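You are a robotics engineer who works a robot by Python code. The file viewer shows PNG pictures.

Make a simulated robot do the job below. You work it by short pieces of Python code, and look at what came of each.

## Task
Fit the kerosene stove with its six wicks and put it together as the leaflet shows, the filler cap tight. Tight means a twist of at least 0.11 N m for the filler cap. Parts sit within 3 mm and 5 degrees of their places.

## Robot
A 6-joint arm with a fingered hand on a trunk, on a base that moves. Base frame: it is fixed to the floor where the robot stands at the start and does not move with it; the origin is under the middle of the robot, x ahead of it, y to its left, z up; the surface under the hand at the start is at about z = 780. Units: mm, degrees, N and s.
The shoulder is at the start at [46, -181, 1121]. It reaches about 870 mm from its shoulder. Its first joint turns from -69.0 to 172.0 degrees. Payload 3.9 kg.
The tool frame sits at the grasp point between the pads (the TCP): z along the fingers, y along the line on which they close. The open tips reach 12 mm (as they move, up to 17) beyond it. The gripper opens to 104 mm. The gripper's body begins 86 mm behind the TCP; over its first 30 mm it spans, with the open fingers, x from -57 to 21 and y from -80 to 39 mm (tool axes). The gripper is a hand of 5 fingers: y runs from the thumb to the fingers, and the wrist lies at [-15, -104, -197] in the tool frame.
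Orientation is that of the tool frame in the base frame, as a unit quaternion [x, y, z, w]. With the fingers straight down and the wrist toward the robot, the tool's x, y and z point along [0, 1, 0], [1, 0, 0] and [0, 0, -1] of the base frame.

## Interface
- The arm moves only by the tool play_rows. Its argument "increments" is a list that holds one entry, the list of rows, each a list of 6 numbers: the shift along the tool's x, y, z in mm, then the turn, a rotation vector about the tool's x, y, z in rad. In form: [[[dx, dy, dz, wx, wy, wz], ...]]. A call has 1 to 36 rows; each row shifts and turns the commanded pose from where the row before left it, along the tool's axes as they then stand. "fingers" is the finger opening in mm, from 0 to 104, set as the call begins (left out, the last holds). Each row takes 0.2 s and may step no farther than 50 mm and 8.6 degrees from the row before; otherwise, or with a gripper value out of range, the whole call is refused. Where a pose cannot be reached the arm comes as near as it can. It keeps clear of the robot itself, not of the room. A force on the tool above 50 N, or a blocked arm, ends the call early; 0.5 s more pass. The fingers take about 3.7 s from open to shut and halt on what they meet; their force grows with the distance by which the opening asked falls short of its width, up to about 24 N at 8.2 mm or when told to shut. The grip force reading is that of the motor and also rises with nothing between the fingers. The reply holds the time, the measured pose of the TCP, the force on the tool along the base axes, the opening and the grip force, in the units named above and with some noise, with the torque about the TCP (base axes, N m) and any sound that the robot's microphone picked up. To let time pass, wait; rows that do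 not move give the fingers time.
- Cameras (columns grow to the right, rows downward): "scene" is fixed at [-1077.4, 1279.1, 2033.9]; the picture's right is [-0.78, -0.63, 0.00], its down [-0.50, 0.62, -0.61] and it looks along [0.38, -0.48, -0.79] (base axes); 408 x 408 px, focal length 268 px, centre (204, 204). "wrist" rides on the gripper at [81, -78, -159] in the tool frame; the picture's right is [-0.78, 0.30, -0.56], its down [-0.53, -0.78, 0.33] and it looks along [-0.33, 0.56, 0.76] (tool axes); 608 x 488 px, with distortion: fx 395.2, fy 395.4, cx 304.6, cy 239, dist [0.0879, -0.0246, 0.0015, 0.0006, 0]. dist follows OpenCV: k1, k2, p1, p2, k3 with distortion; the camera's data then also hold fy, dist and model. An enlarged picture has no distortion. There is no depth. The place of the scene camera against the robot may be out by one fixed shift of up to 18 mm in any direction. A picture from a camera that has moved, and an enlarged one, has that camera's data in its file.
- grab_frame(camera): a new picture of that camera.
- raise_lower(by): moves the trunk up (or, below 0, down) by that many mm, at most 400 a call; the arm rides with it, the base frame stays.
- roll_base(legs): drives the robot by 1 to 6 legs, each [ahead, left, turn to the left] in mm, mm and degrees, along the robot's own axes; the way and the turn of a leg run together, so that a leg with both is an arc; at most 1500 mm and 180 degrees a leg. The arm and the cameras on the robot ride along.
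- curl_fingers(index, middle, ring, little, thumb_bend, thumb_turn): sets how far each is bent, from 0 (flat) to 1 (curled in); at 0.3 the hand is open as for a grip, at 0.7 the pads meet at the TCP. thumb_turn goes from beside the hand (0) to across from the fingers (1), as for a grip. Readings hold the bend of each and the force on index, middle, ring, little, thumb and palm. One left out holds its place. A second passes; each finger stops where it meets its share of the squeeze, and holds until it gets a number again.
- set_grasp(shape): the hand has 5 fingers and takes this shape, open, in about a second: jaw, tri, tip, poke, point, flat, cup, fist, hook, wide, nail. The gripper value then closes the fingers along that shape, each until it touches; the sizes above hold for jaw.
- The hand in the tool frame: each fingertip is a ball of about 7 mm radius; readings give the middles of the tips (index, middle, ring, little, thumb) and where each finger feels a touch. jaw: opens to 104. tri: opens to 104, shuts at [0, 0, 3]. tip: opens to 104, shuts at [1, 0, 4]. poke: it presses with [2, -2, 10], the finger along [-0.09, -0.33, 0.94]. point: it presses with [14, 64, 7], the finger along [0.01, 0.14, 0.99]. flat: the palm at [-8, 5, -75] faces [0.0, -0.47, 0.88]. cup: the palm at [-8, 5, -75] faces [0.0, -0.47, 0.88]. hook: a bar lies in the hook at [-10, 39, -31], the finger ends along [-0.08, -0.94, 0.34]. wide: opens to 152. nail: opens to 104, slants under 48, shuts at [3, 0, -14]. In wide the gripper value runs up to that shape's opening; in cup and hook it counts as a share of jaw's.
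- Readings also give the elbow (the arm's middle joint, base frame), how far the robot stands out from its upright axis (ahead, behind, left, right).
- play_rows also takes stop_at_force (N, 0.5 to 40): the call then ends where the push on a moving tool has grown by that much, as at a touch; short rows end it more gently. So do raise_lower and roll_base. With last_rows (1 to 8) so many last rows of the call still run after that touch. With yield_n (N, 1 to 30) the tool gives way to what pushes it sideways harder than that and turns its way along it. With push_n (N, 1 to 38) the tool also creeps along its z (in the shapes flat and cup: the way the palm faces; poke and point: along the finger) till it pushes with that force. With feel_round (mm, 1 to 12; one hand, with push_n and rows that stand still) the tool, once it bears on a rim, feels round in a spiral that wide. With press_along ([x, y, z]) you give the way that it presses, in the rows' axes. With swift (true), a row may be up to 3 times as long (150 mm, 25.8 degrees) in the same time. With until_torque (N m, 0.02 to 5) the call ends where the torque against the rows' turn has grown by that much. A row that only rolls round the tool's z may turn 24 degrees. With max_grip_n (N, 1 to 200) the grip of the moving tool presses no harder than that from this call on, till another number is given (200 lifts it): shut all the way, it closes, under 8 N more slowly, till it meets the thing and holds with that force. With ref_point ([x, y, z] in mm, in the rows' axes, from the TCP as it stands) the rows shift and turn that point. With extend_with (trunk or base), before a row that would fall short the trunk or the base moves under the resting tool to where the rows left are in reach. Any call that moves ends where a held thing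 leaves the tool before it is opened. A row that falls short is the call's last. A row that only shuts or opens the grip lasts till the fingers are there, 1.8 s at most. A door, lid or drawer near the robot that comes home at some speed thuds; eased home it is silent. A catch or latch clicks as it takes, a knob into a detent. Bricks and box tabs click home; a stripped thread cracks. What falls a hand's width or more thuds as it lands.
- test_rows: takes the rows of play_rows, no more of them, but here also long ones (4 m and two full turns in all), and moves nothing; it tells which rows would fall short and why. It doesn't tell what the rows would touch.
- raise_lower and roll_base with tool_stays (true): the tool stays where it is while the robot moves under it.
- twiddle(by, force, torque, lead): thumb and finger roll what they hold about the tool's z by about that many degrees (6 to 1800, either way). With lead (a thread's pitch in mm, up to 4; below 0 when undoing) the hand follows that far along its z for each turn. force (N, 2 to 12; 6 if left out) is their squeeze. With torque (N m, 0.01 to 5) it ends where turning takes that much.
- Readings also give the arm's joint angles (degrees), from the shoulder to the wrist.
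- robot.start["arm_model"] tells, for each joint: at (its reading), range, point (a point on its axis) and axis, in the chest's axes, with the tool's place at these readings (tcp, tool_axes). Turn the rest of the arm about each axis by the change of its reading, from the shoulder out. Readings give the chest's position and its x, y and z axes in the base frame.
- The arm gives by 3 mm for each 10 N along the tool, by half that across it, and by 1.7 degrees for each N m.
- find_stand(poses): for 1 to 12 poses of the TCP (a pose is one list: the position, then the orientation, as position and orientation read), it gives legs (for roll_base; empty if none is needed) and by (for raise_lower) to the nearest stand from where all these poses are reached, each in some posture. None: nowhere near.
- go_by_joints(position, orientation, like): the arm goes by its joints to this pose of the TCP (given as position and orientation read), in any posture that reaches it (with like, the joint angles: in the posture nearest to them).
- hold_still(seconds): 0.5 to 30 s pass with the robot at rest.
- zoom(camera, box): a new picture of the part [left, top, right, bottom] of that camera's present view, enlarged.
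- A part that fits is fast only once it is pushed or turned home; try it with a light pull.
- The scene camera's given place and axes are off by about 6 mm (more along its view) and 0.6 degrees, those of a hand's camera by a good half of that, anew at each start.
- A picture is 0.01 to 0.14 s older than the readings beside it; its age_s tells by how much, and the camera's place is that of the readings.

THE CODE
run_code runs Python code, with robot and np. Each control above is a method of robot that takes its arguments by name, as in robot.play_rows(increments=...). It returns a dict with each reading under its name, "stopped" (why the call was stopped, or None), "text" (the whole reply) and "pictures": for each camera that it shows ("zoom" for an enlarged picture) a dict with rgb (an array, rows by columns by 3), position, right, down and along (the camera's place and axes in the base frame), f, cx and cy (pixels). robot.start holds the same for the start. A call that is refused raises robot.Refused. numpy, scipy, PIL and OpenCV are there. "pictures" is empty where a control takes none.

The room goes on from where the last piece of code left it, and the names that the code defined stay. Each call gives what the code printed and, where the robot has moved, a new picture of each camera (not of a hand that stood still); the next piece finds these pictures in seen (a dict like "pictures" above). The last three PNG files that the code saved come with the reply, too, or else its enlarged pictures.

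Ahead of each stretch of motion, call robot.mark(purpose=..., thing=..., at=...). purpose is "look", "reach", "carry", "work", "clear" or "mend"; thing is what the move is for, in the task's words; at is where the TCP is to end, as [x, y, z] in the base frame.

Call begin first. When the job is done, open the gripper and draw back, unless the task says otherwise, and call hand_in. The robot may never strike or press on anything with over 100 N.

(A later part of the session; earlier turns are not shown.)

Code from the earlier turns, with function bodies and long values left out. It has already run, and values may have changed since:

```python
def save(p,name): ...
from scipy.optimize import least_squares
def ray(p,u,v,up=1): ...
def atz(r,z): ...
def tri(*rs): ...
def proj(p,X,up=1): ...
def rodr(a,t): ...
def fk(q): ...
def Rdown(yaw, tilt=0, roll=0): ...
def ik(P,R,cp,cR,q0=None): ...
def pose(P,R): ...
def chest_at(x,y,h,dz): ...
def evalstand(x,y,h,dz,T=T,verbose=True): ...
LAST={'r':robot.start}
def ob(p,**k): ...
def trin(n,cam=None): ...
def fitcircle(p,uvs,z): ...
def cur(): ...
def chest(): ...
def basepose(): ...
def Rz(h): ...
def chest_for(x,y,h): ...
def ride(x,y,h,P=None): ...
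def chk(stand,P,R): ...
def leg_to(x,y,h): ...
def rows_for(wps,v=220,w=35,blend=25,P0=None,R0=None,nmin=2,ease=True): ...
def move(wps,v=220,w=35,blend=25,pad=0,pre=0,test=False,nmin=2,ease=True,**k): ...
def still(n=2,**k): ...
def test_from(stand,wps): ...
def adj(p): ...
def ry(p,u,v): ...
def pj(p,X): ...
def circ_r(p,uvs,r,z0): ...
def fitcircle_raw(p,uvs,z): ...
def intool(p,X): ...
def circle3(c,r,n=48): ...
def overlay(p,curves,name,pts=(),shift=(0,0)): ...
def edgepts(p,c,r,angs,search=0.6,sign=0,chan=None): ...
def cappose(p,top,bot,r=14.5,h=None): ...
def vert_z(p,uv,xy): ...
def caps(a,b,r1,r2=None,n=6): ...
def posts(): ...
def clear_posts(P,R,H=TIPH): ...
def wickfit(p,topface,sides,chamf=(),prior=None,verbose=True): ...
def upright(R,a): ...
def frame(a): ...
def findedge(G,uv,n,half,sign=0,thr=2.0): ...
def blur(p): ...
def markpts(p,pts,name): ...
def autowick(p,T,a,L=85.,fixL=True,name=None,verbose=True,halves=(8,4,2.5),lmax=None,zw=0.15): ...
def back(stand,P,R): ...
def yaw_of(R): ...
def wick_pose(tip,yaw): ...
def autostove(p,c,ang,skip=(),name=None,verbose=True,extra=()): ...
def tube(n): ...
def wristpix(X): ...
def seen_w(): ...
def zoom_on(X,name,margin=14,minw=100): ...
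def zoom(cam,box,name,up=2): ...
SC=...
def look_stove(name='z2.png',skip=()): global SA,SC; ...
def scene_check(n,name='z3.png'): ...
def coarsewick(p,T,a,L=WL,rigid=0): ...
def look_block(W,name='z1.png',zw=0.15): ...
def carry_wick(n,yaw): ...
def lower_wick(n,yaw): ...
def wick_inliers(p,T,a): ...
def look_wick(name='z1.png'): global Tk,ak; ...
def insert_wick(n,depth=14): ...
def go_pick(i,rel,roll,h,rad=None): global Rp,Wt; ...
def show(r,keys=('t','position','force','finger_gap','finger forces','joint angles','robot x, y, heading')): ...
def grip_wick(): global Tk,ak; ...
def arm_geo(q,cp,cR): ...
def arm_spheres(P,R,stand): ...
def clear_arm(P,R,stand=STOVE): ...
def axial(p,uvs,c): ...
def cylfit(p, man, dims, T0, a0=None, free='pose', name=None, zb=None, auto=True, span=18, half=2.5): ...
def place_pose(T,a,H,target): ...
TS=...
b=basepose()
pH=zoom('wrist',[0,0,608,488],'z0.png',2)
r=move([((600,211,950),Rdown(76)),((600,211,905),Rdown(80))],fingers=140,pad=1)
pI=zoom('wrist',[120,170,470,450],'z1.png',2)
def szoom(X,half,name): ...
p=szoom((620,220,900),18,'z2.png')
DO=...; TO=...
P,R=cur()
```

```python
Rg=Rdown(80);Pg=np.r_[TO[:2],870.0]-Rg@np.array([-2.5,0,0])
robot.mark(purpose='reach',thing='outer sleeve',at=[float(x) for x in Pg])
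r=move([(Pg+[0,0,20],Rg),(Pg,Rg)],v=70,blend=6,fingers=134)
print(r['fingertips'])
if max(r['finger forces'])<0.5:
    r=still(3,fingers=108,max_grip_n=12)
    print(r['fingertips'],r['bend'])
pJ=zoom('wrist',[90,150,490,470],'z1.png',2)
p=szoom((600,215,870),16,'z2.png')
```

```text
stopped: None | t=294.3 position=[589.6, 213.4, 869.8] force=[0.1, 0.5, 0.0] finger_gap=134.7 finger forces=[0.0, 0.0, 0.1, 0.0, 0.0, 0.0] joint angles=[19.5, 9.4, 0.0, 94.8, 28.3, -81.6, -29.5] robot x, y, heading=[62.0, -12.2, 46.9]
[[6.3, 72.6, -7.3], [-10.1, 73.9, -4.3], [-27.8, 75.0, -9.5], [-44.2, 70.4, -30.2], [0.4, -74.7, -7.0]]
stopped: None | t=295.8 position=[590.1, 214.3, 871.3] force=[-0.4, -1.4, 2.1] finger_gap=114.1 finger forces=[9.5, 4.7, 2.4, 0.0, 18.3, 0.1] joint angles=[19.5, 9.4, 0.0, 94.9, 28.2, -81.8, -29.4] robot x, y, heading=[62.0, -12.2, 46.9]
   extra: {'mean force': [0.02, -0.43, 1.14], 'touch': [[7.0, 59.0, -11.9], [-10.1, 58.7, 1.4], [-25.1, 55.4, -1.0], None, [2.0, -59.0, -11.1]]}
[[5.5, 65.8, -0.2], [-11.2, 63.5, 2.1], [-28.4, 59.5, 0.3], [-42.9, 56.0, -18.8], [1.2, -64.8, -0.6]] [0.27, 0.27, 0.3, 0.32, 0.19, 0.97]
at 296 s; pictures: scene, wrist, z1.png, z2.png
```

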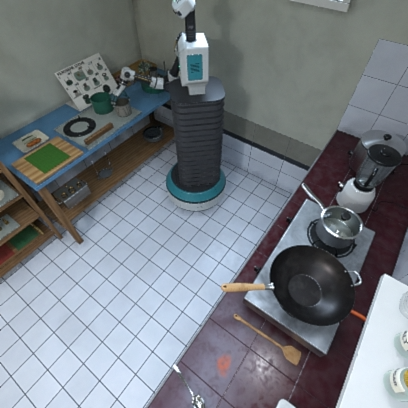

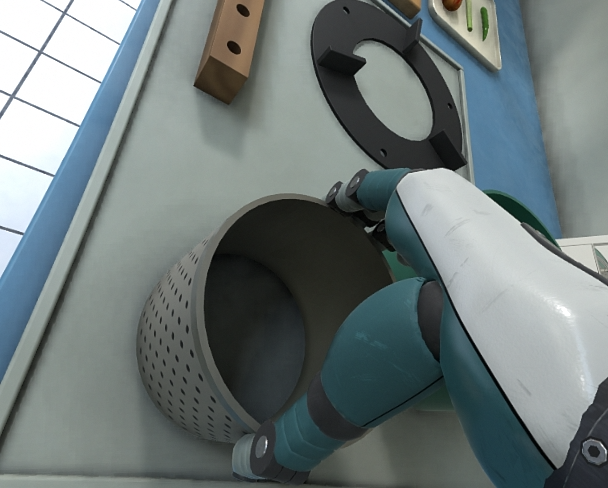

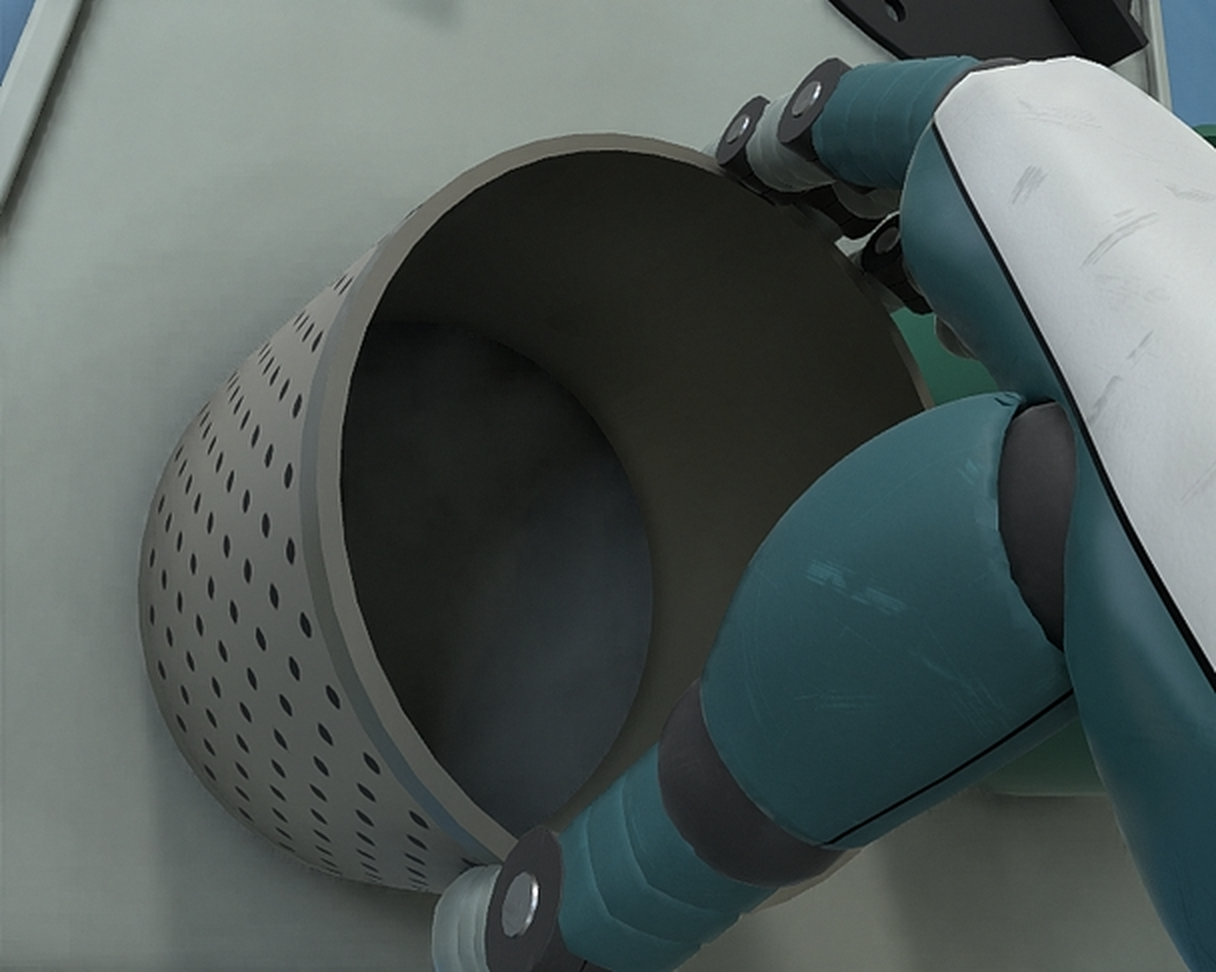

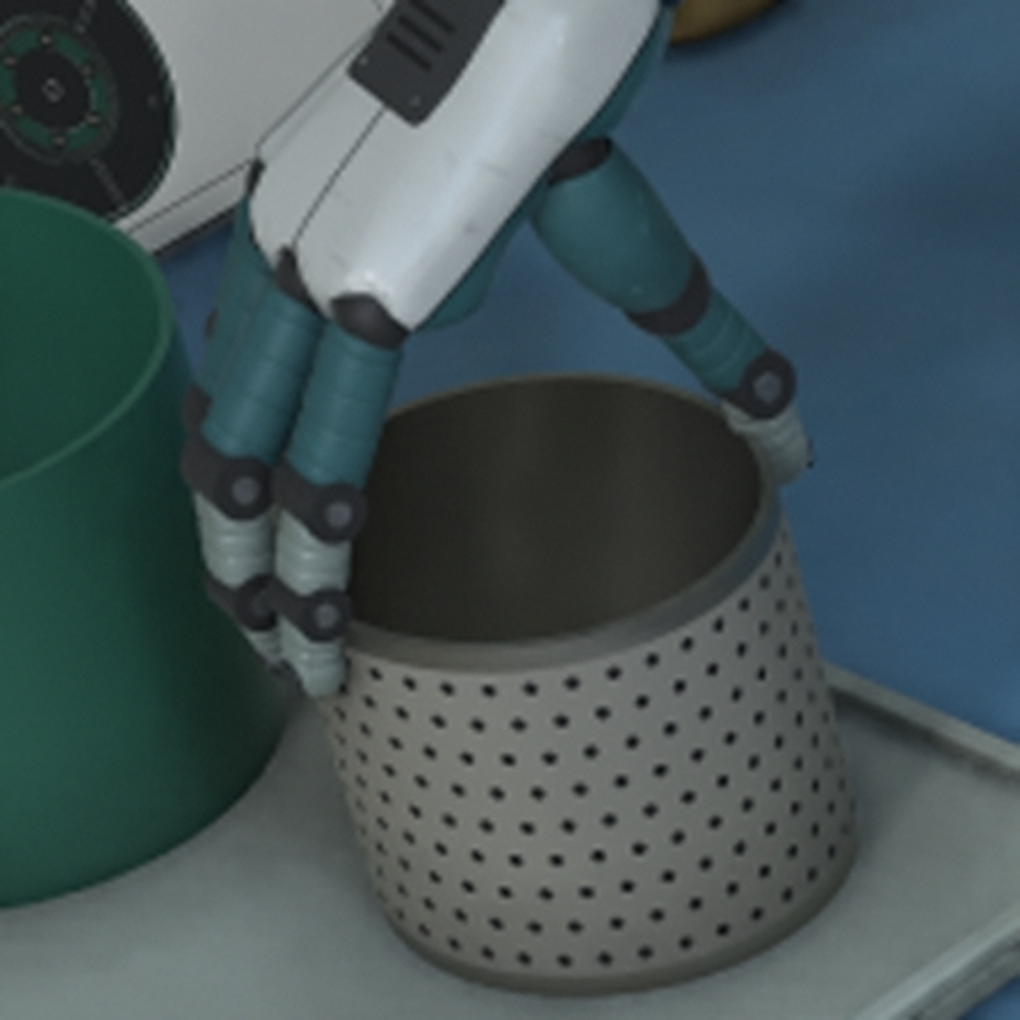

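```python
P,R=cur()
robot.mark(purpose='carry',thing='outer sleeve',at=[float(SC[0]),float(SC[1]),933.])
r=move([((P[0],P[1],890),None)],v=50)
print(r['fingertips'],r['torque'])
b=basepose();ST=(b[0],b[1],8)
ok=r['touch'][4] is not None and r['touch'][4][2]<-8 and r['finger forces'][4]>8
if ok:
    Pc,Rc=back(ST,(SC[0],SC[1],1088),Rdown(-20))
    r=move([((P[0],P[1],1010),None),(Pc,Rc)],v=170,blend=25)
pK=zoom('wrist',[90,150,490,470],'z1.png',2)
p=szoom(cur()[0]-[0,0,20],18,'z2.png')
```

```text
stopped: None | t=297.7 position=[588.3, 214.8, 888.2] force=[-0.1, 1.7, -1.6] finger_gap=115.2 finger forces=[8.7, 4.7, 2.9, 0.0, 15.8, 0.0] joint angles=[19.8, 10.0, 0.0, 97.6, 29.0, -83.8, -28.0] robot x, y, heading=[62.0, -12.2, 46.9]
   extra: {'touch': [[6.8, 57.9, -12.0], [-8.6, 57.9, 1.9], [-25.2, 55.3, -2.1], None, [-0.6, -58.1, -11.6]]}
[[5.8, 63.6, -1.0], [-11.6, 63.1, 1.9], [-27.1, 59.0, 0.3], [-42.9, 56.0, -18.8], [-1.3, -65.1, -1.7]] [0.0, 0.0, 0.02]
stopped: None | t=301.0 position=[686.9, 215.2, 1089.0] force=[0.2, 0.6, -1.0] finger_gap=113.9 finger forces=[8.9, 4.3, 3.1, 0.0, 15.5, 0.1] joint angles=[46.0, 3.2, 0.0, 89.7, -13.7, -101.0, 19.3] robot x, y, heading=[62.0, -12.2, 46.9]
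   extra: {'touch': [[5.8, 57.5, -10.0], [-9.5, 58.1, 1.9], [-25.2, 54.2, -1.5], None, [0.7, -60.1, -11.6]]}
at 301 s; pictures: scene, wrist, z1.png, z2.png
```

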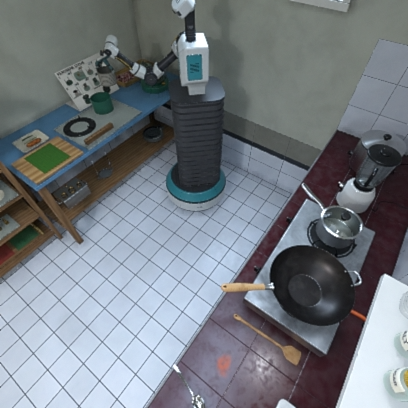

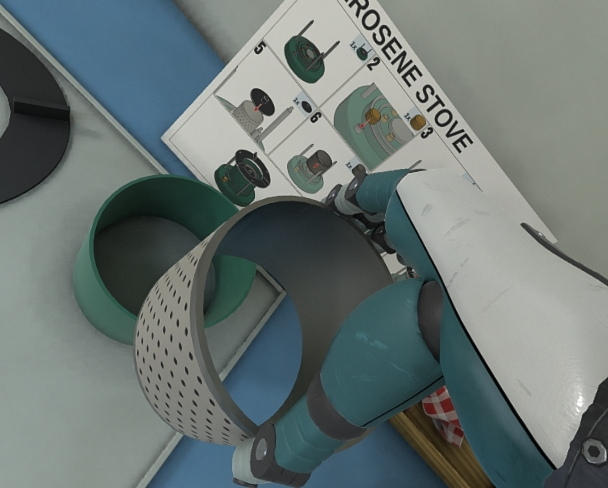

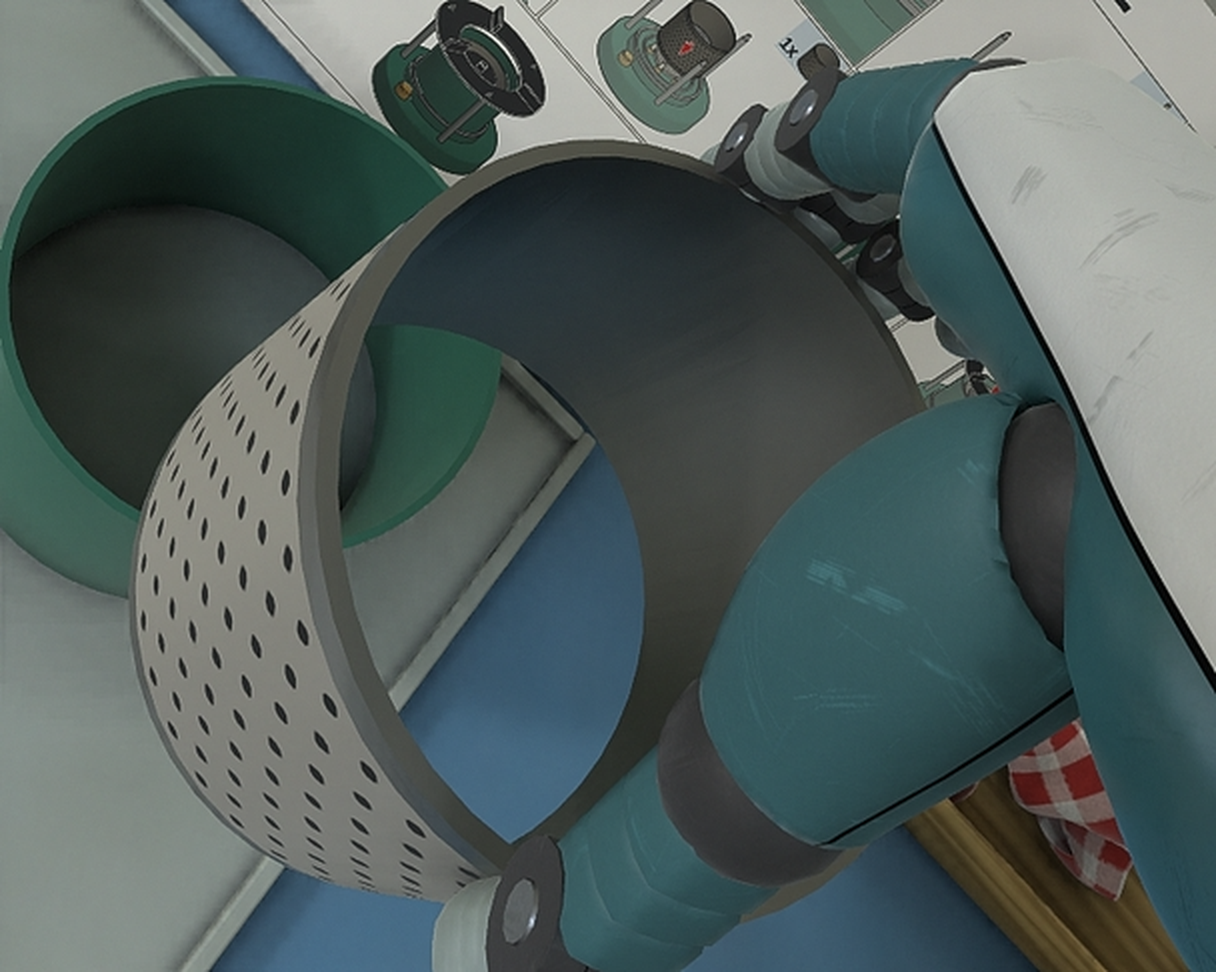

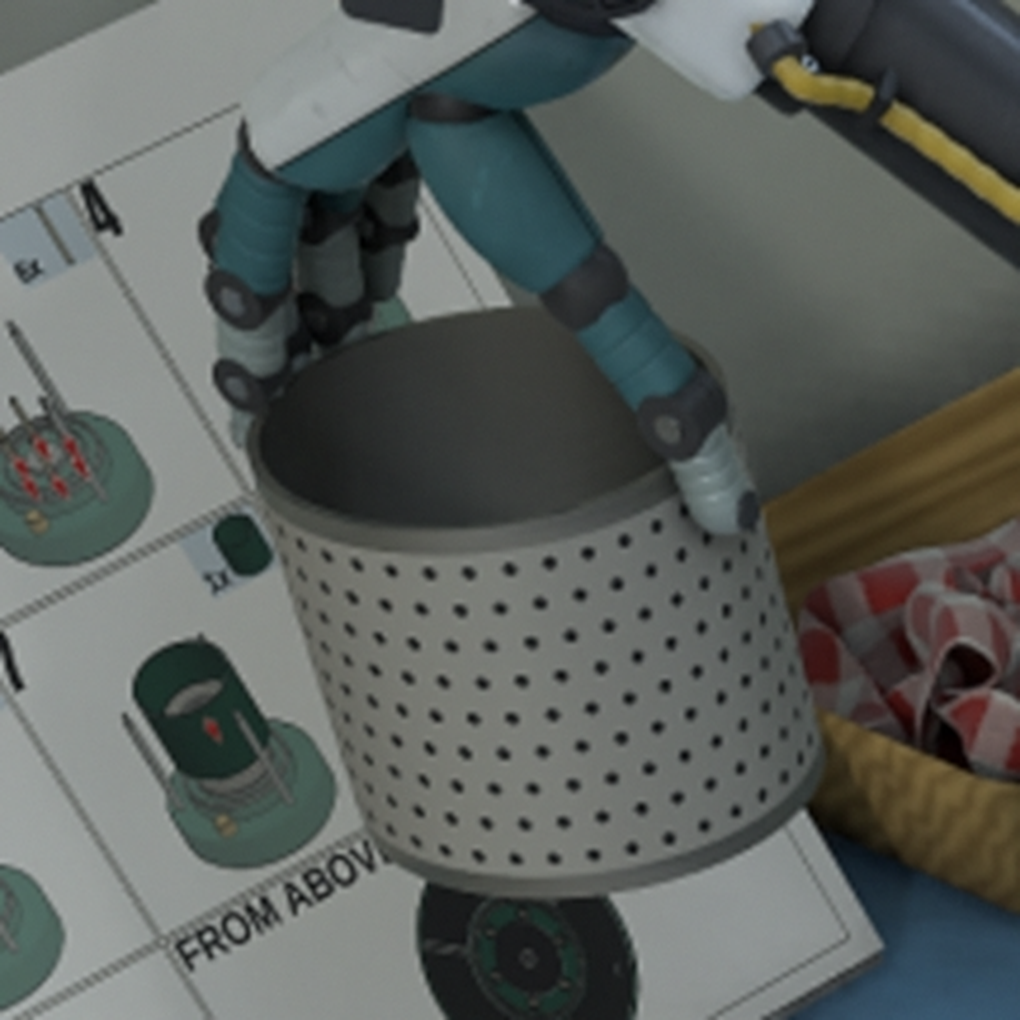

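```python
manO={'ti':[(605,157),(480,195),(385,300),(340,450),(350,590),(400,715),(480,818),(700,172),(850,290),(905,385)],'bi':[(420,326),(545,385),(625,490),(643,620),(610,750)],'bo':[(130,600),(150,715),(205,805)]}
TK,aK,_=cylfit(pK,manO,DO,cur()[0]+[0,0,11],span=10,name='z2.png')
def remap(man,p0,p1,T,a,D):
    out={}
    for k in man:
        C=T+a*(D[2] if k[0]=='b' else 0);L=[]
        for uv in man[k]:
            o,d=ry(p0,*uv);X=o+d*((C-o)@a)/(d@a);L.append(tuple(pj(p1,p1['tcp']+p1['R']@intool(p0,X))[0]))
        out[k]=L
    return out
show(robot.roll_base(legs=[leg_to(*ST)]))
pL=zoom('wrist',[60,150,482,488],'z1.png',2)
TL,aL,_=cylfit(pL,remap(manO,pK,pL,TK,aK,DO),DO,cur()[0]+[0,0,11],span=10)
overlay(pL,[circle3(SC-[0,0,4],61.1),circle3(SC-[0,0,4],64.4),circle3(SC-[0,0,4],80),circle3(SC-[0,0,4],84.3),circle3(TS+[0,0,3],38.5)],'z1.png')
```

```text
top [ 687.   213.7 1100. ] tilt [-0.3  0.6] bottom [ 686.6  214.7 1005.9] dims [55.94, 58.96, 94.16] in tool [ -1.5  -0.4 -11. ] med 0.032 105
stopped: None | t=303.4 position=[691.6, -231.7, 1088.8] force=[-0.7, 1.3, -2.4] finger_gap=113.4 finger forces=[8.8, 4.7, 3.3, 0.0, 16.3, 0.0] joint angles=[46.1, 3.3, 0.0, 89.6, -13.6, -100.9, 19.3] robot x, y, heading=[63.3, -15.3, 7.6]
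   extra: {'touch': [[6.0, 58.4, -11.4], [-9.9, 57.3, 2.3], [-25.2, 54.1, -0.9], None, [-0.3, -59.3, -12.4]]}
top [ 690.7 -233.3 1099.8] tilt [-0.1  0.3] bottom [ 690.5 -232.8 1005.7] dims [55.94, 58.96, 94.16] in tool [ -1.8  -0.3 -11. ] med 0.036 97
at 303 s; pictures: scene, wrist, z2.png, z1.png
```

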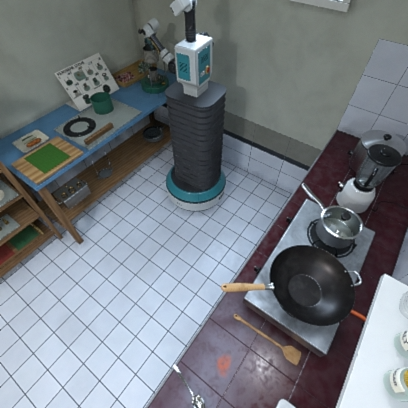

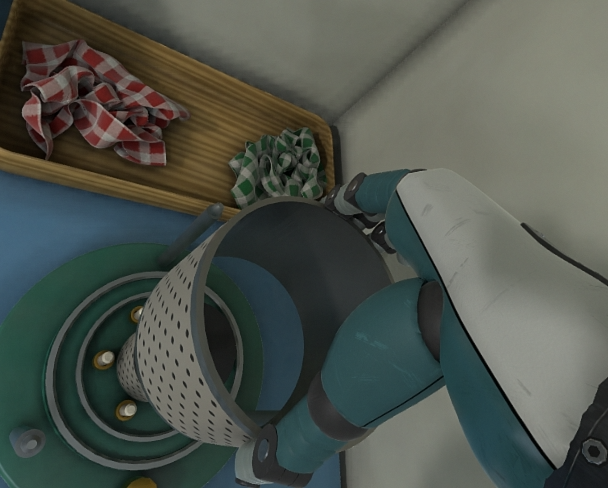

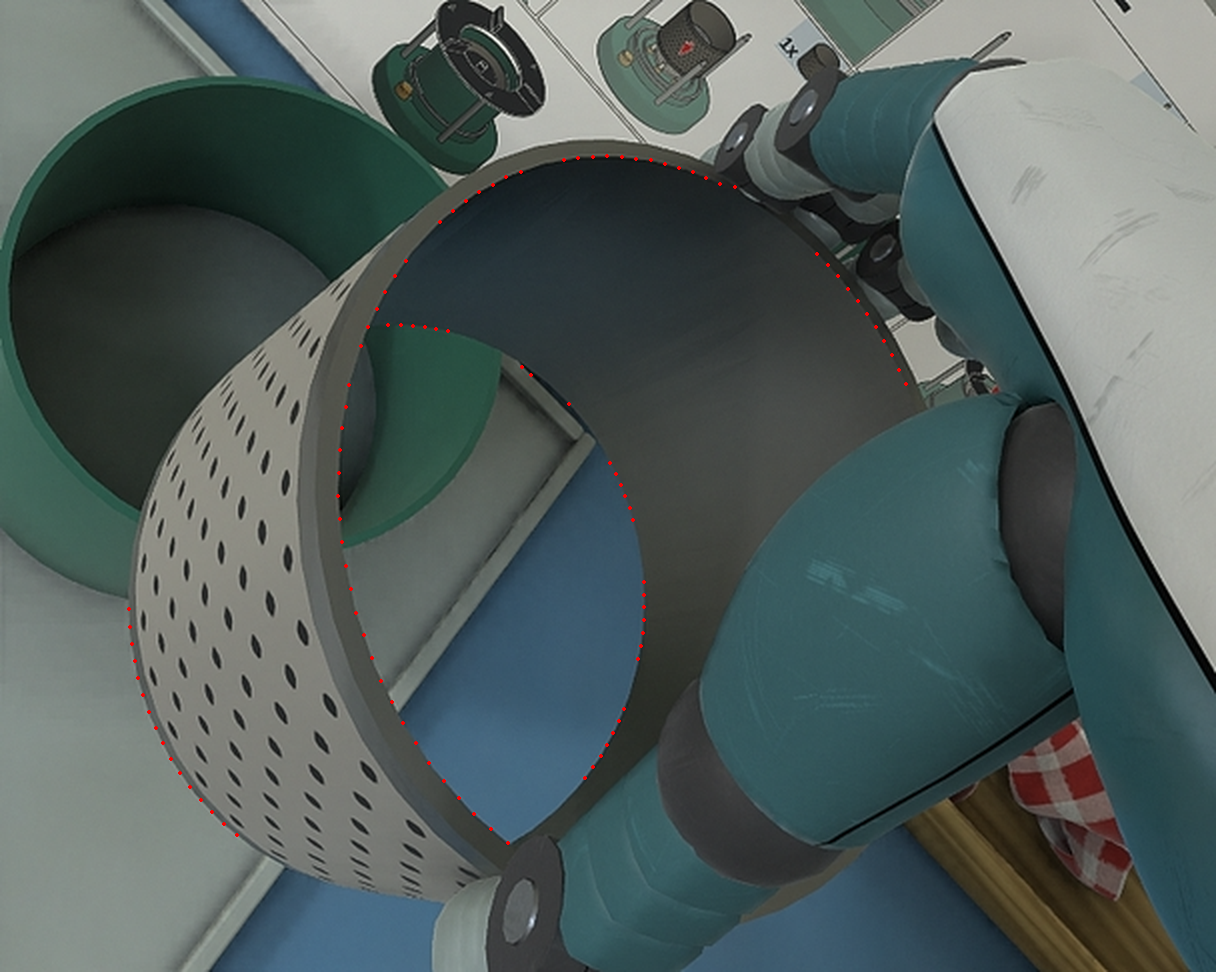

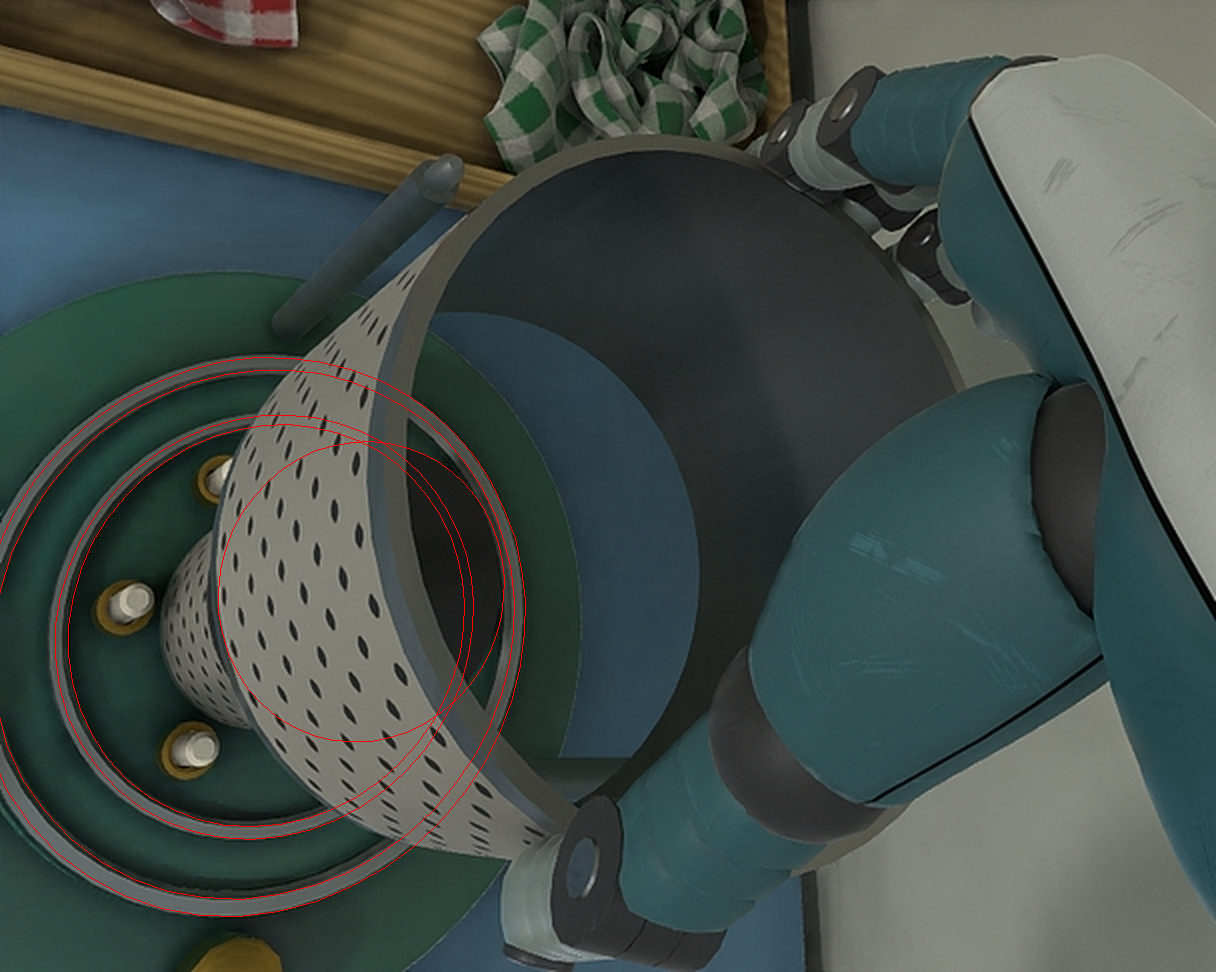

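```python
tgt=np.array([SC[0]+0.4,SC[1]+0.4,849.6])
Pn,Rn=place_pose(TL,aL,DO[2],tgt);print(Pn)
robot.mark(purpose='carry',thing='outer sleeve',at=[float(x) for x in Pn])
r=move([(Pn+[0,0,110],Rn),(Pn+[0,0,17],Rn)],v=120,pad=1)
pM=zoom('wrist',[60,150,482,488],'z1.png',2)
TM,aM,_=cylfit(pM,remap(manO,pK,pM,TK,aK,DO),DO,cur()[0]+[0,0,11],span=10,half=1.8,name='z2.png')
overlay(pM,[circle3(SC-[0,0,4],64.4),circle3(SC-[0,0,4],80),circle3(SC-[0,0,4],84.3),circle3(TS+[0,0,3],38.5)],'z2.png')
p=szoom((SC[0],SC[1],900),14,'z3.png')
```

```text
[ 693.  -228.   932.7]
stopped: None | t=305.4 position=[692.9, -228.6, 948.4] force=[-0.9, 0.9, -1.6] finger_gap=114.8 finger forces=[9.2, 4.4, 3.0, 0.1, 15.8, 0.0] joint angles=[32.9, 2.2, 0.0, 83.0, -14.8, -81.7, 24.6] robot x, y, heading=[63.3, -15.3, 7.6]
   extra: {'touch': [[5.5, 57.8, -12.0], [-10.9, 58.3, 2.6], [-24.4, 53.8, -0.7], None, [1.2, -60.0, -12.0]]}
top [ 692.  -230.1  959.4] tilt [ 0.1 -0.1] bottom [ 692.2 -230.2  865.3] dims [55.94, 58.96, 94.16] in tool [ -1.8  -0.3 -11. ] med 0.036 75
at 305 s; pictures: scene, wrist, z1.png, z2.png, z3.png
```

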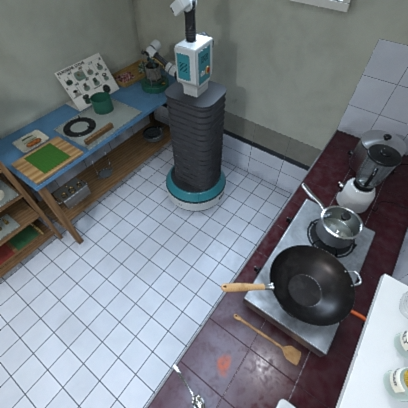

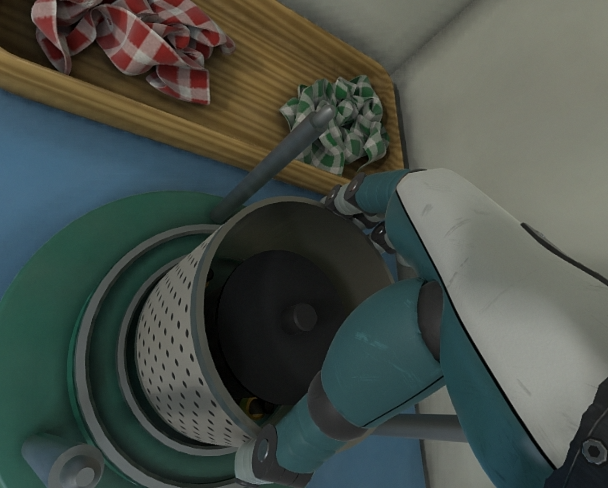

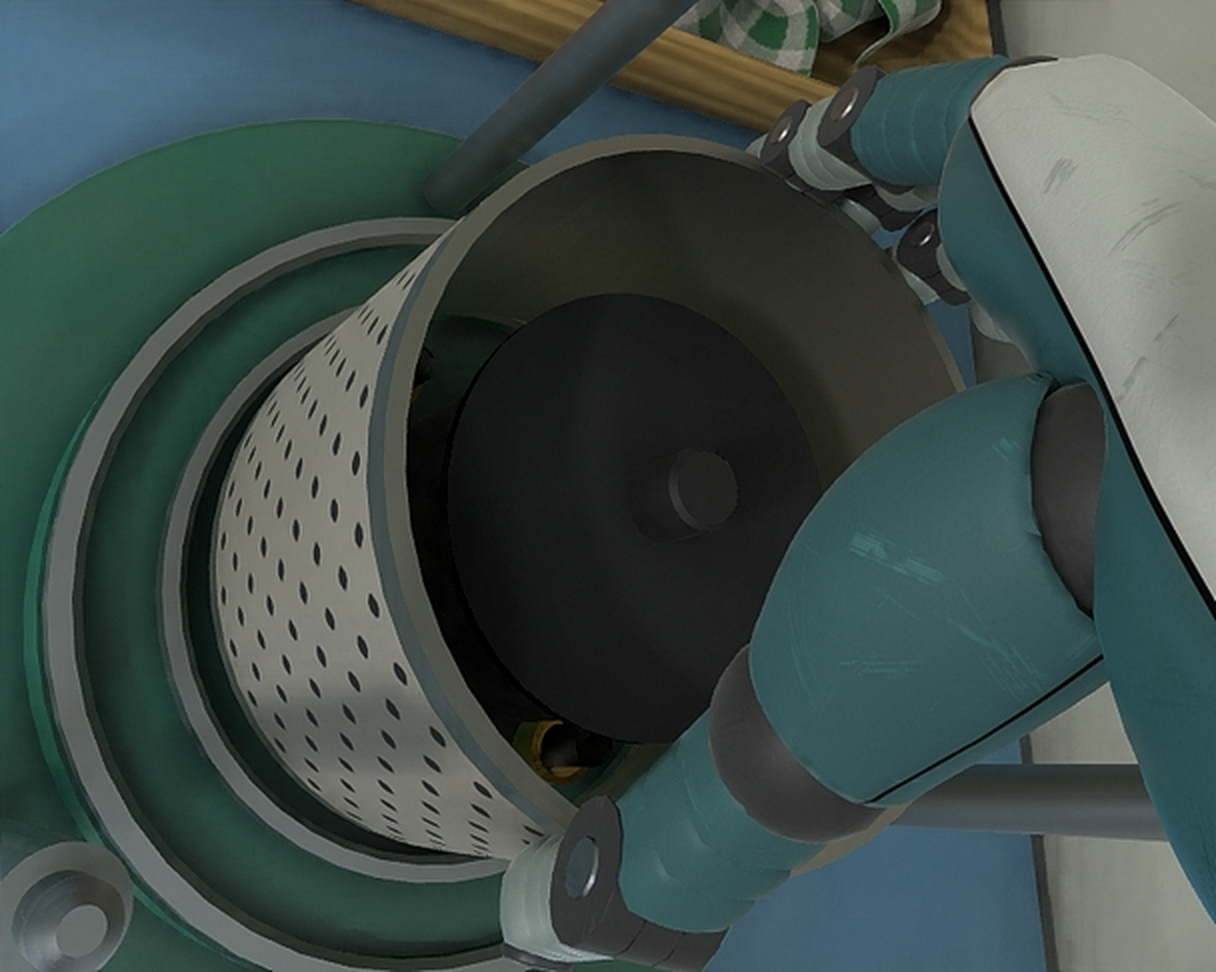

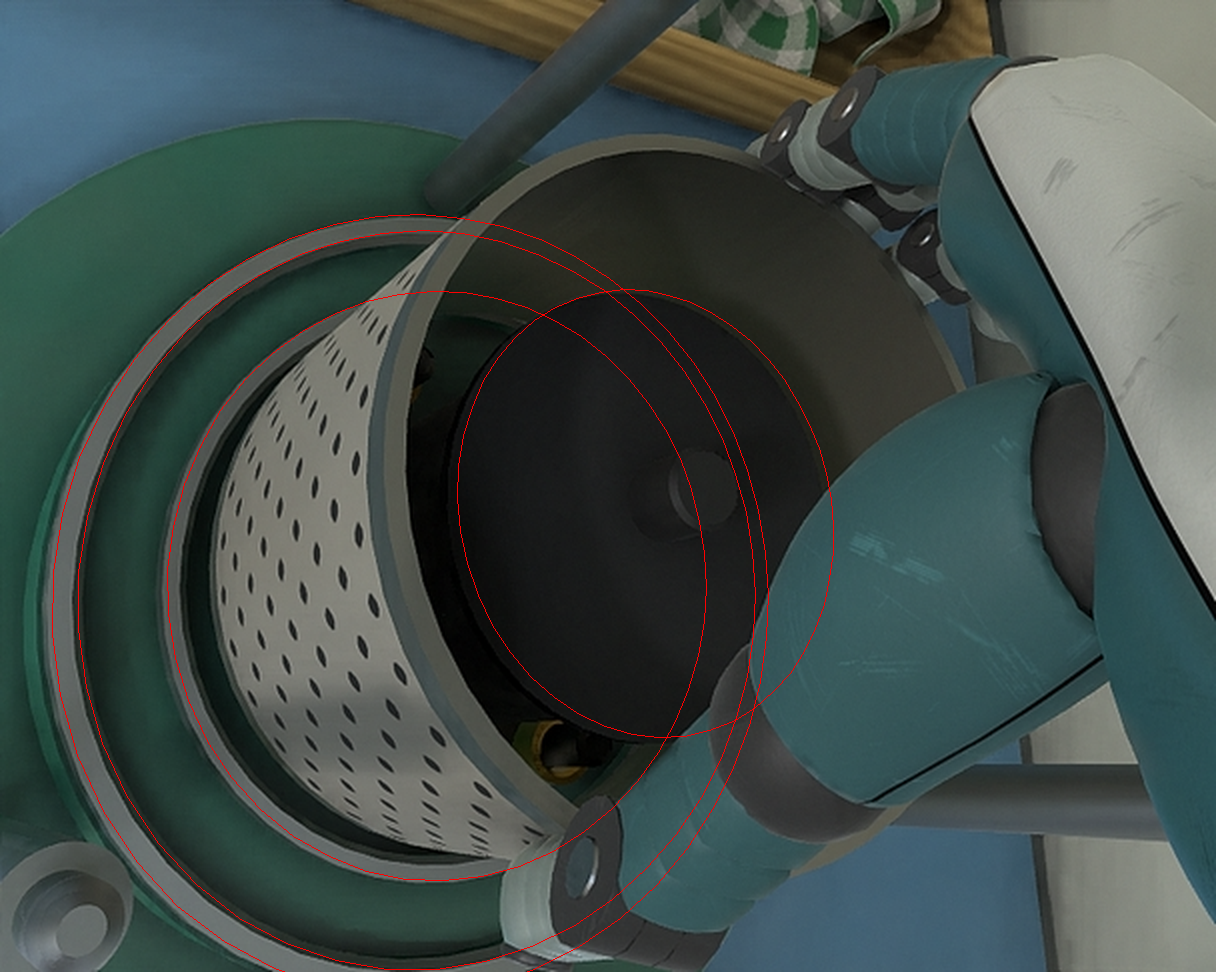

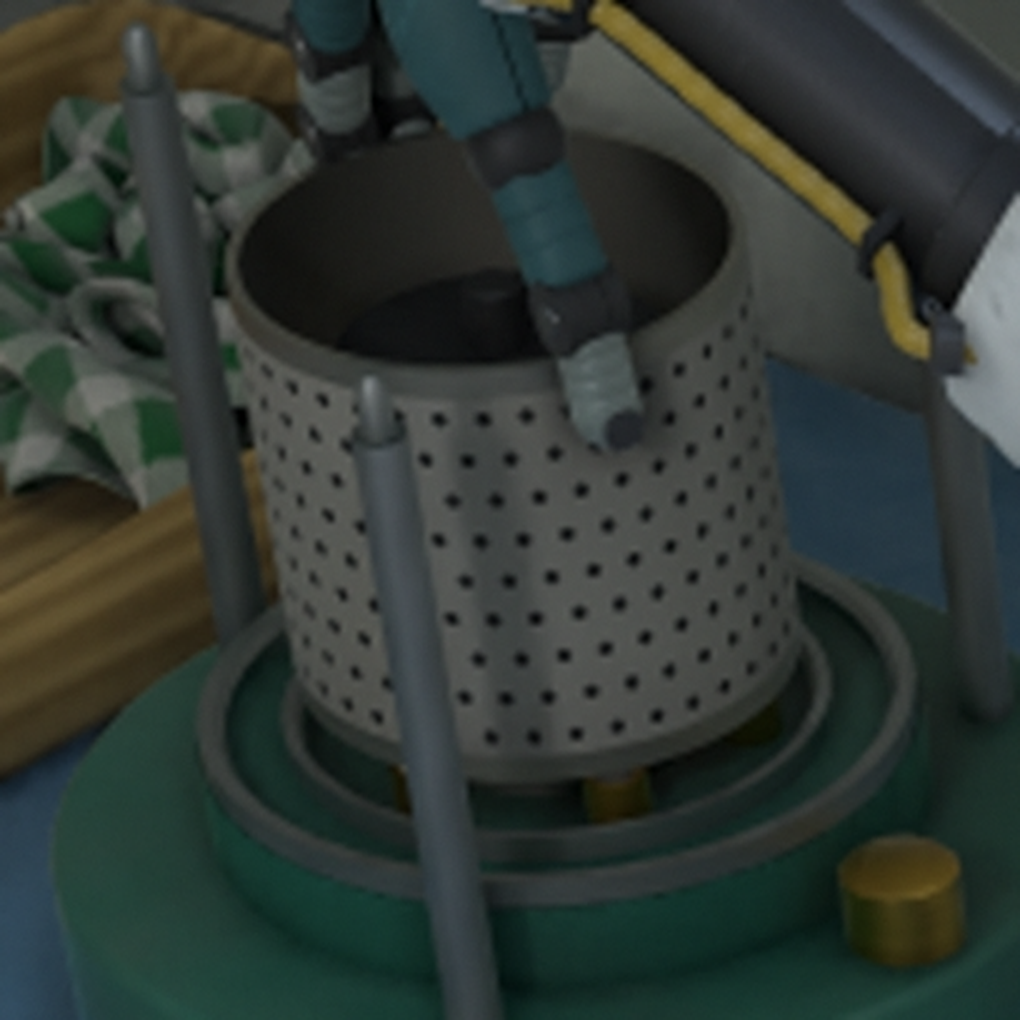

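```python
def ringfit(p,r,z,angs,c0,half=1.3,name=None):
    g=blur(p);c=np.r_[c0[:2],z];up=p['up']
    for it in range(3):
        E=[]
        for an in np.radians(angs):
            dv=np.array([np.cos(an),np.sin(an),0]);uv=pj(p,c+r*dv)[0]/up;t=pj(p,c+r*dv+np.cross([0,0,1],dv))[0]/up-uv;t/=np.linalg.norm(t)
            e=findedge(g,uv,np.array([-t[1],t[0]]),half*(2 if it==0 else 1),thr=4)
            if e is not None:E.append(e)
        X=np.array([atz(ry(p,*(e*up)),z)[:2] for e in E])
        s=least_squares(lambda x:np.linalg.norm(X-x[:2],axis=1)-x[2],np.r_[c[:2],r],loss='cauchy',f_scale=0.15);c[:2]=s.x[:2];r=s.x[2]
    print('ring',c,round(r,2),round(float(np.median(abs(s.fun))),3),len(E))
    if name:markpts(p,E,name)
    return c,r
c2,r2=ringfit(pM,80,856.6,np.arange(8,180,3),SC+[0,0.7,0],name='z1.png')
c1,r1=ringfit(pM,61.1,856.6,np.arange(35,185,3),SC+[0,0.7,0],name='z2.png')
print(TM+aM*DO[2])
```

```text
ring [ 691.  -228.9  856.6] 79.62 0.046 52
ring [ 691.  -228.8  856.6] 60.8 0.044 48
[ 692.2 -230.2  865.3]
at 305 s; pictures: z1.png, z2.png
```

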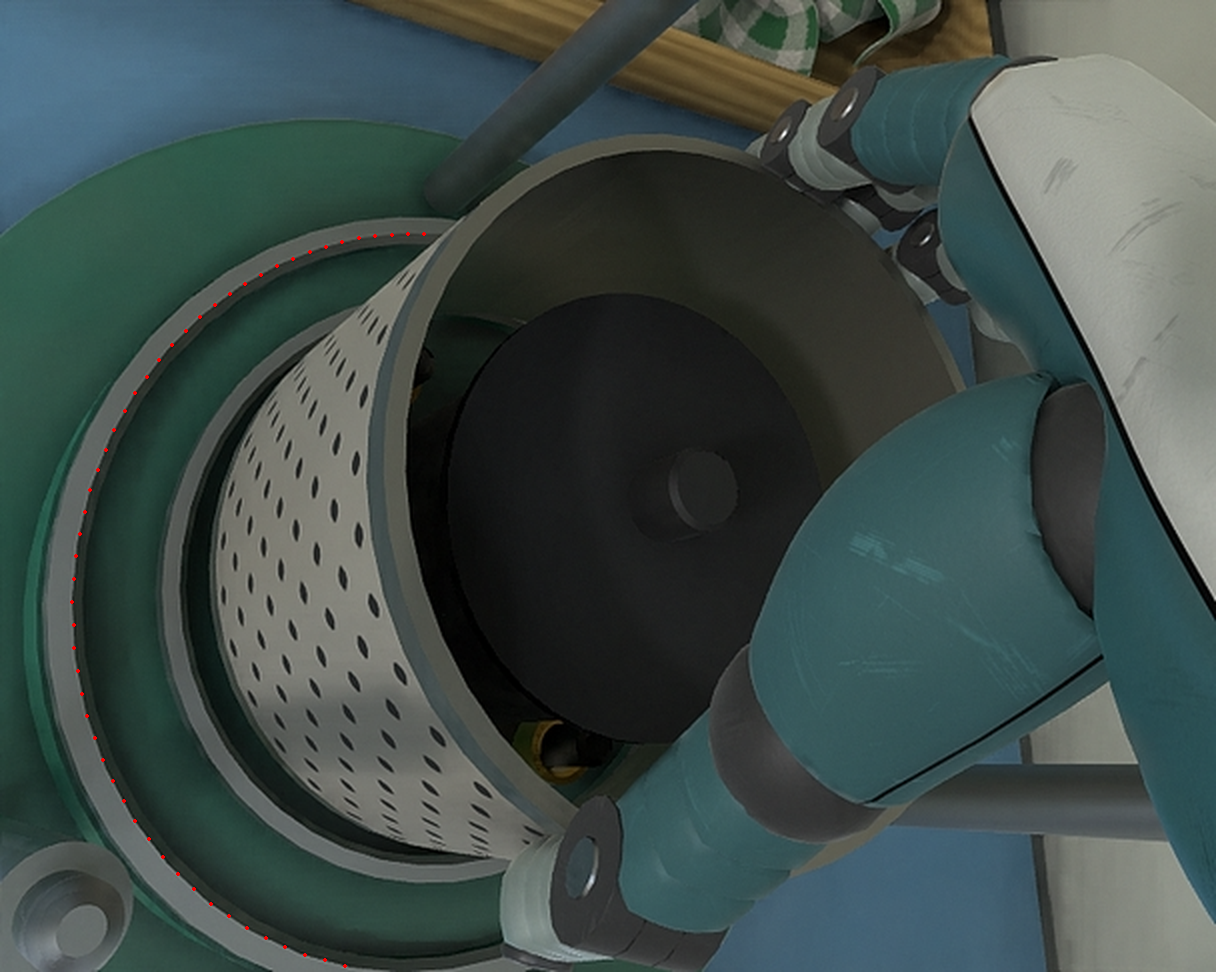

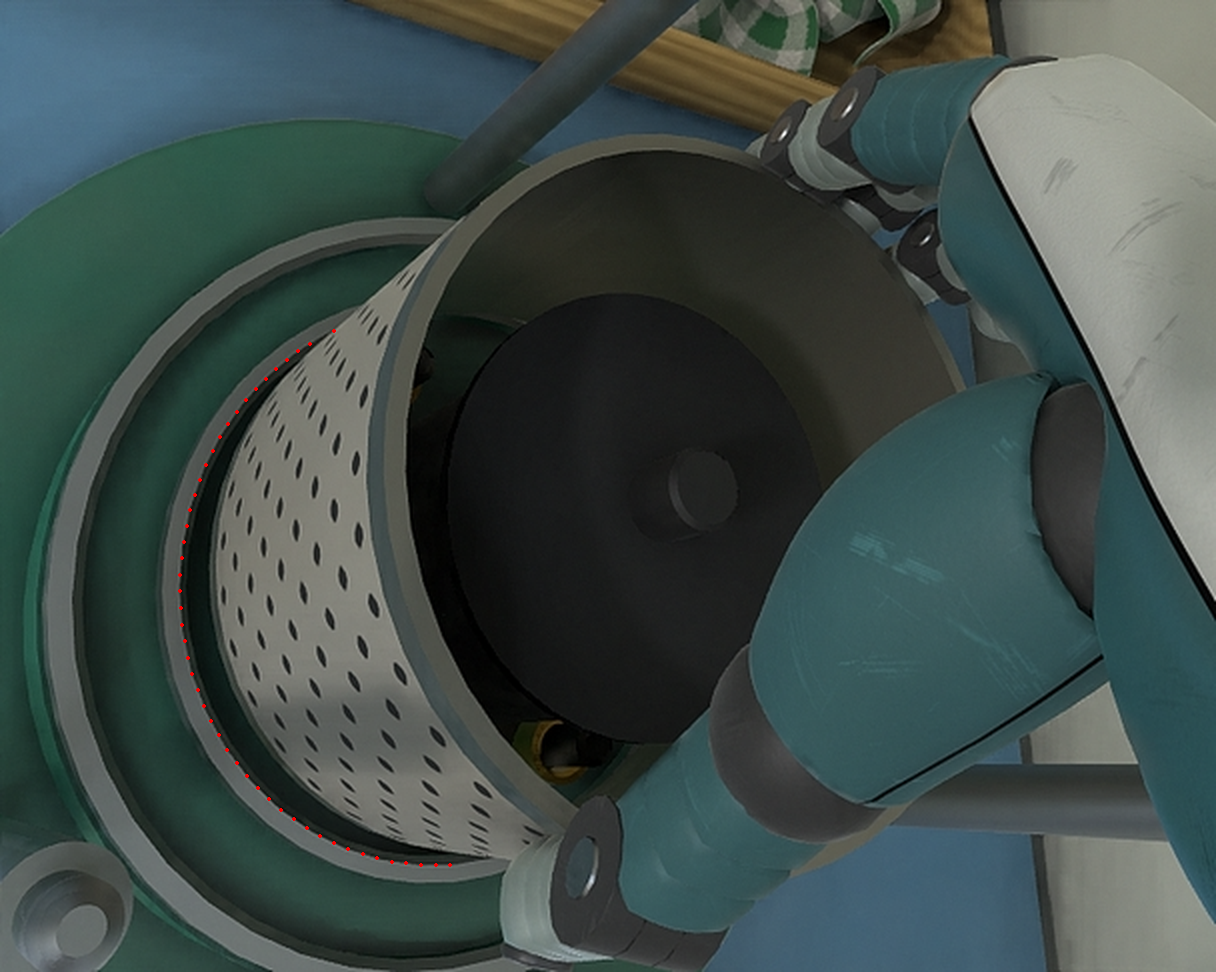

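```python
P,R=cur();d=np.array([-0.95,0.85])
r=move([(np.r_[P[:2]+d,P[2]-5],None),(np.r_[P[:2]+d,Pn[2]-2.0],None)],v=20,blend=2,stop_at_force=3,pad=2)
pM=zoom('wrist',[60,150,482,488],'z1.png',2)
TM,aM,_=cylfit(pM,remap(manO,pK,pM,TK,aK,DO),DO,cur()[0]+[0,0,11],span=10,half=1.8)
c2,r2=ringfit(pM,80,856.6,np.arange(8,180,3),SC+[0,0.7,0])
p=szoom((SC[0],SC[1],900),14,'z3.png')
```

```text
stopped: stopped in row 6: the force on the tool changed by as much as was asked; the commanded pose now lies on the row's line, as far along as the tool got | t=307.2 position=[692.8, -229.3, 936.2] force=[-1.2, -0.3, 1.4] finger_gap=114.8 finger forces=[7.6, 4.4, 3.3, 0.0, 16.3, 0.0] joint angles=[32.1, 2.3, 0.0, 82.1, -14.8, -80.1, 25.1] robot x, y, heading=[63.3, -15.3, 7.6]
   extra: {'touch': [[6.1, 57.5, -11.9], [-9.5, 57.5, 2.0], [-25.4, 54.8, -0.6], None, [-0.2, -60.3, -12.5]], 'stopped in row 6': "the force on the tool changed by as much as was asked; the commanded pose now lies on the row's line, as far along as the tool got"}
top [ 691.9 -230.9  947.6] tilt [0.6 0.8] bottom [ 692.9 -229.7  853.5] dims [55.94, 58.96, 94.16] in tool [ -1.9  -0.3 -11.4] med 0.036 80
ring [ 691.9 -229.9  856.6] 79.67 0.044 50
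at 307 s; pictures: scene, wrist, z1.png, z3.png
```

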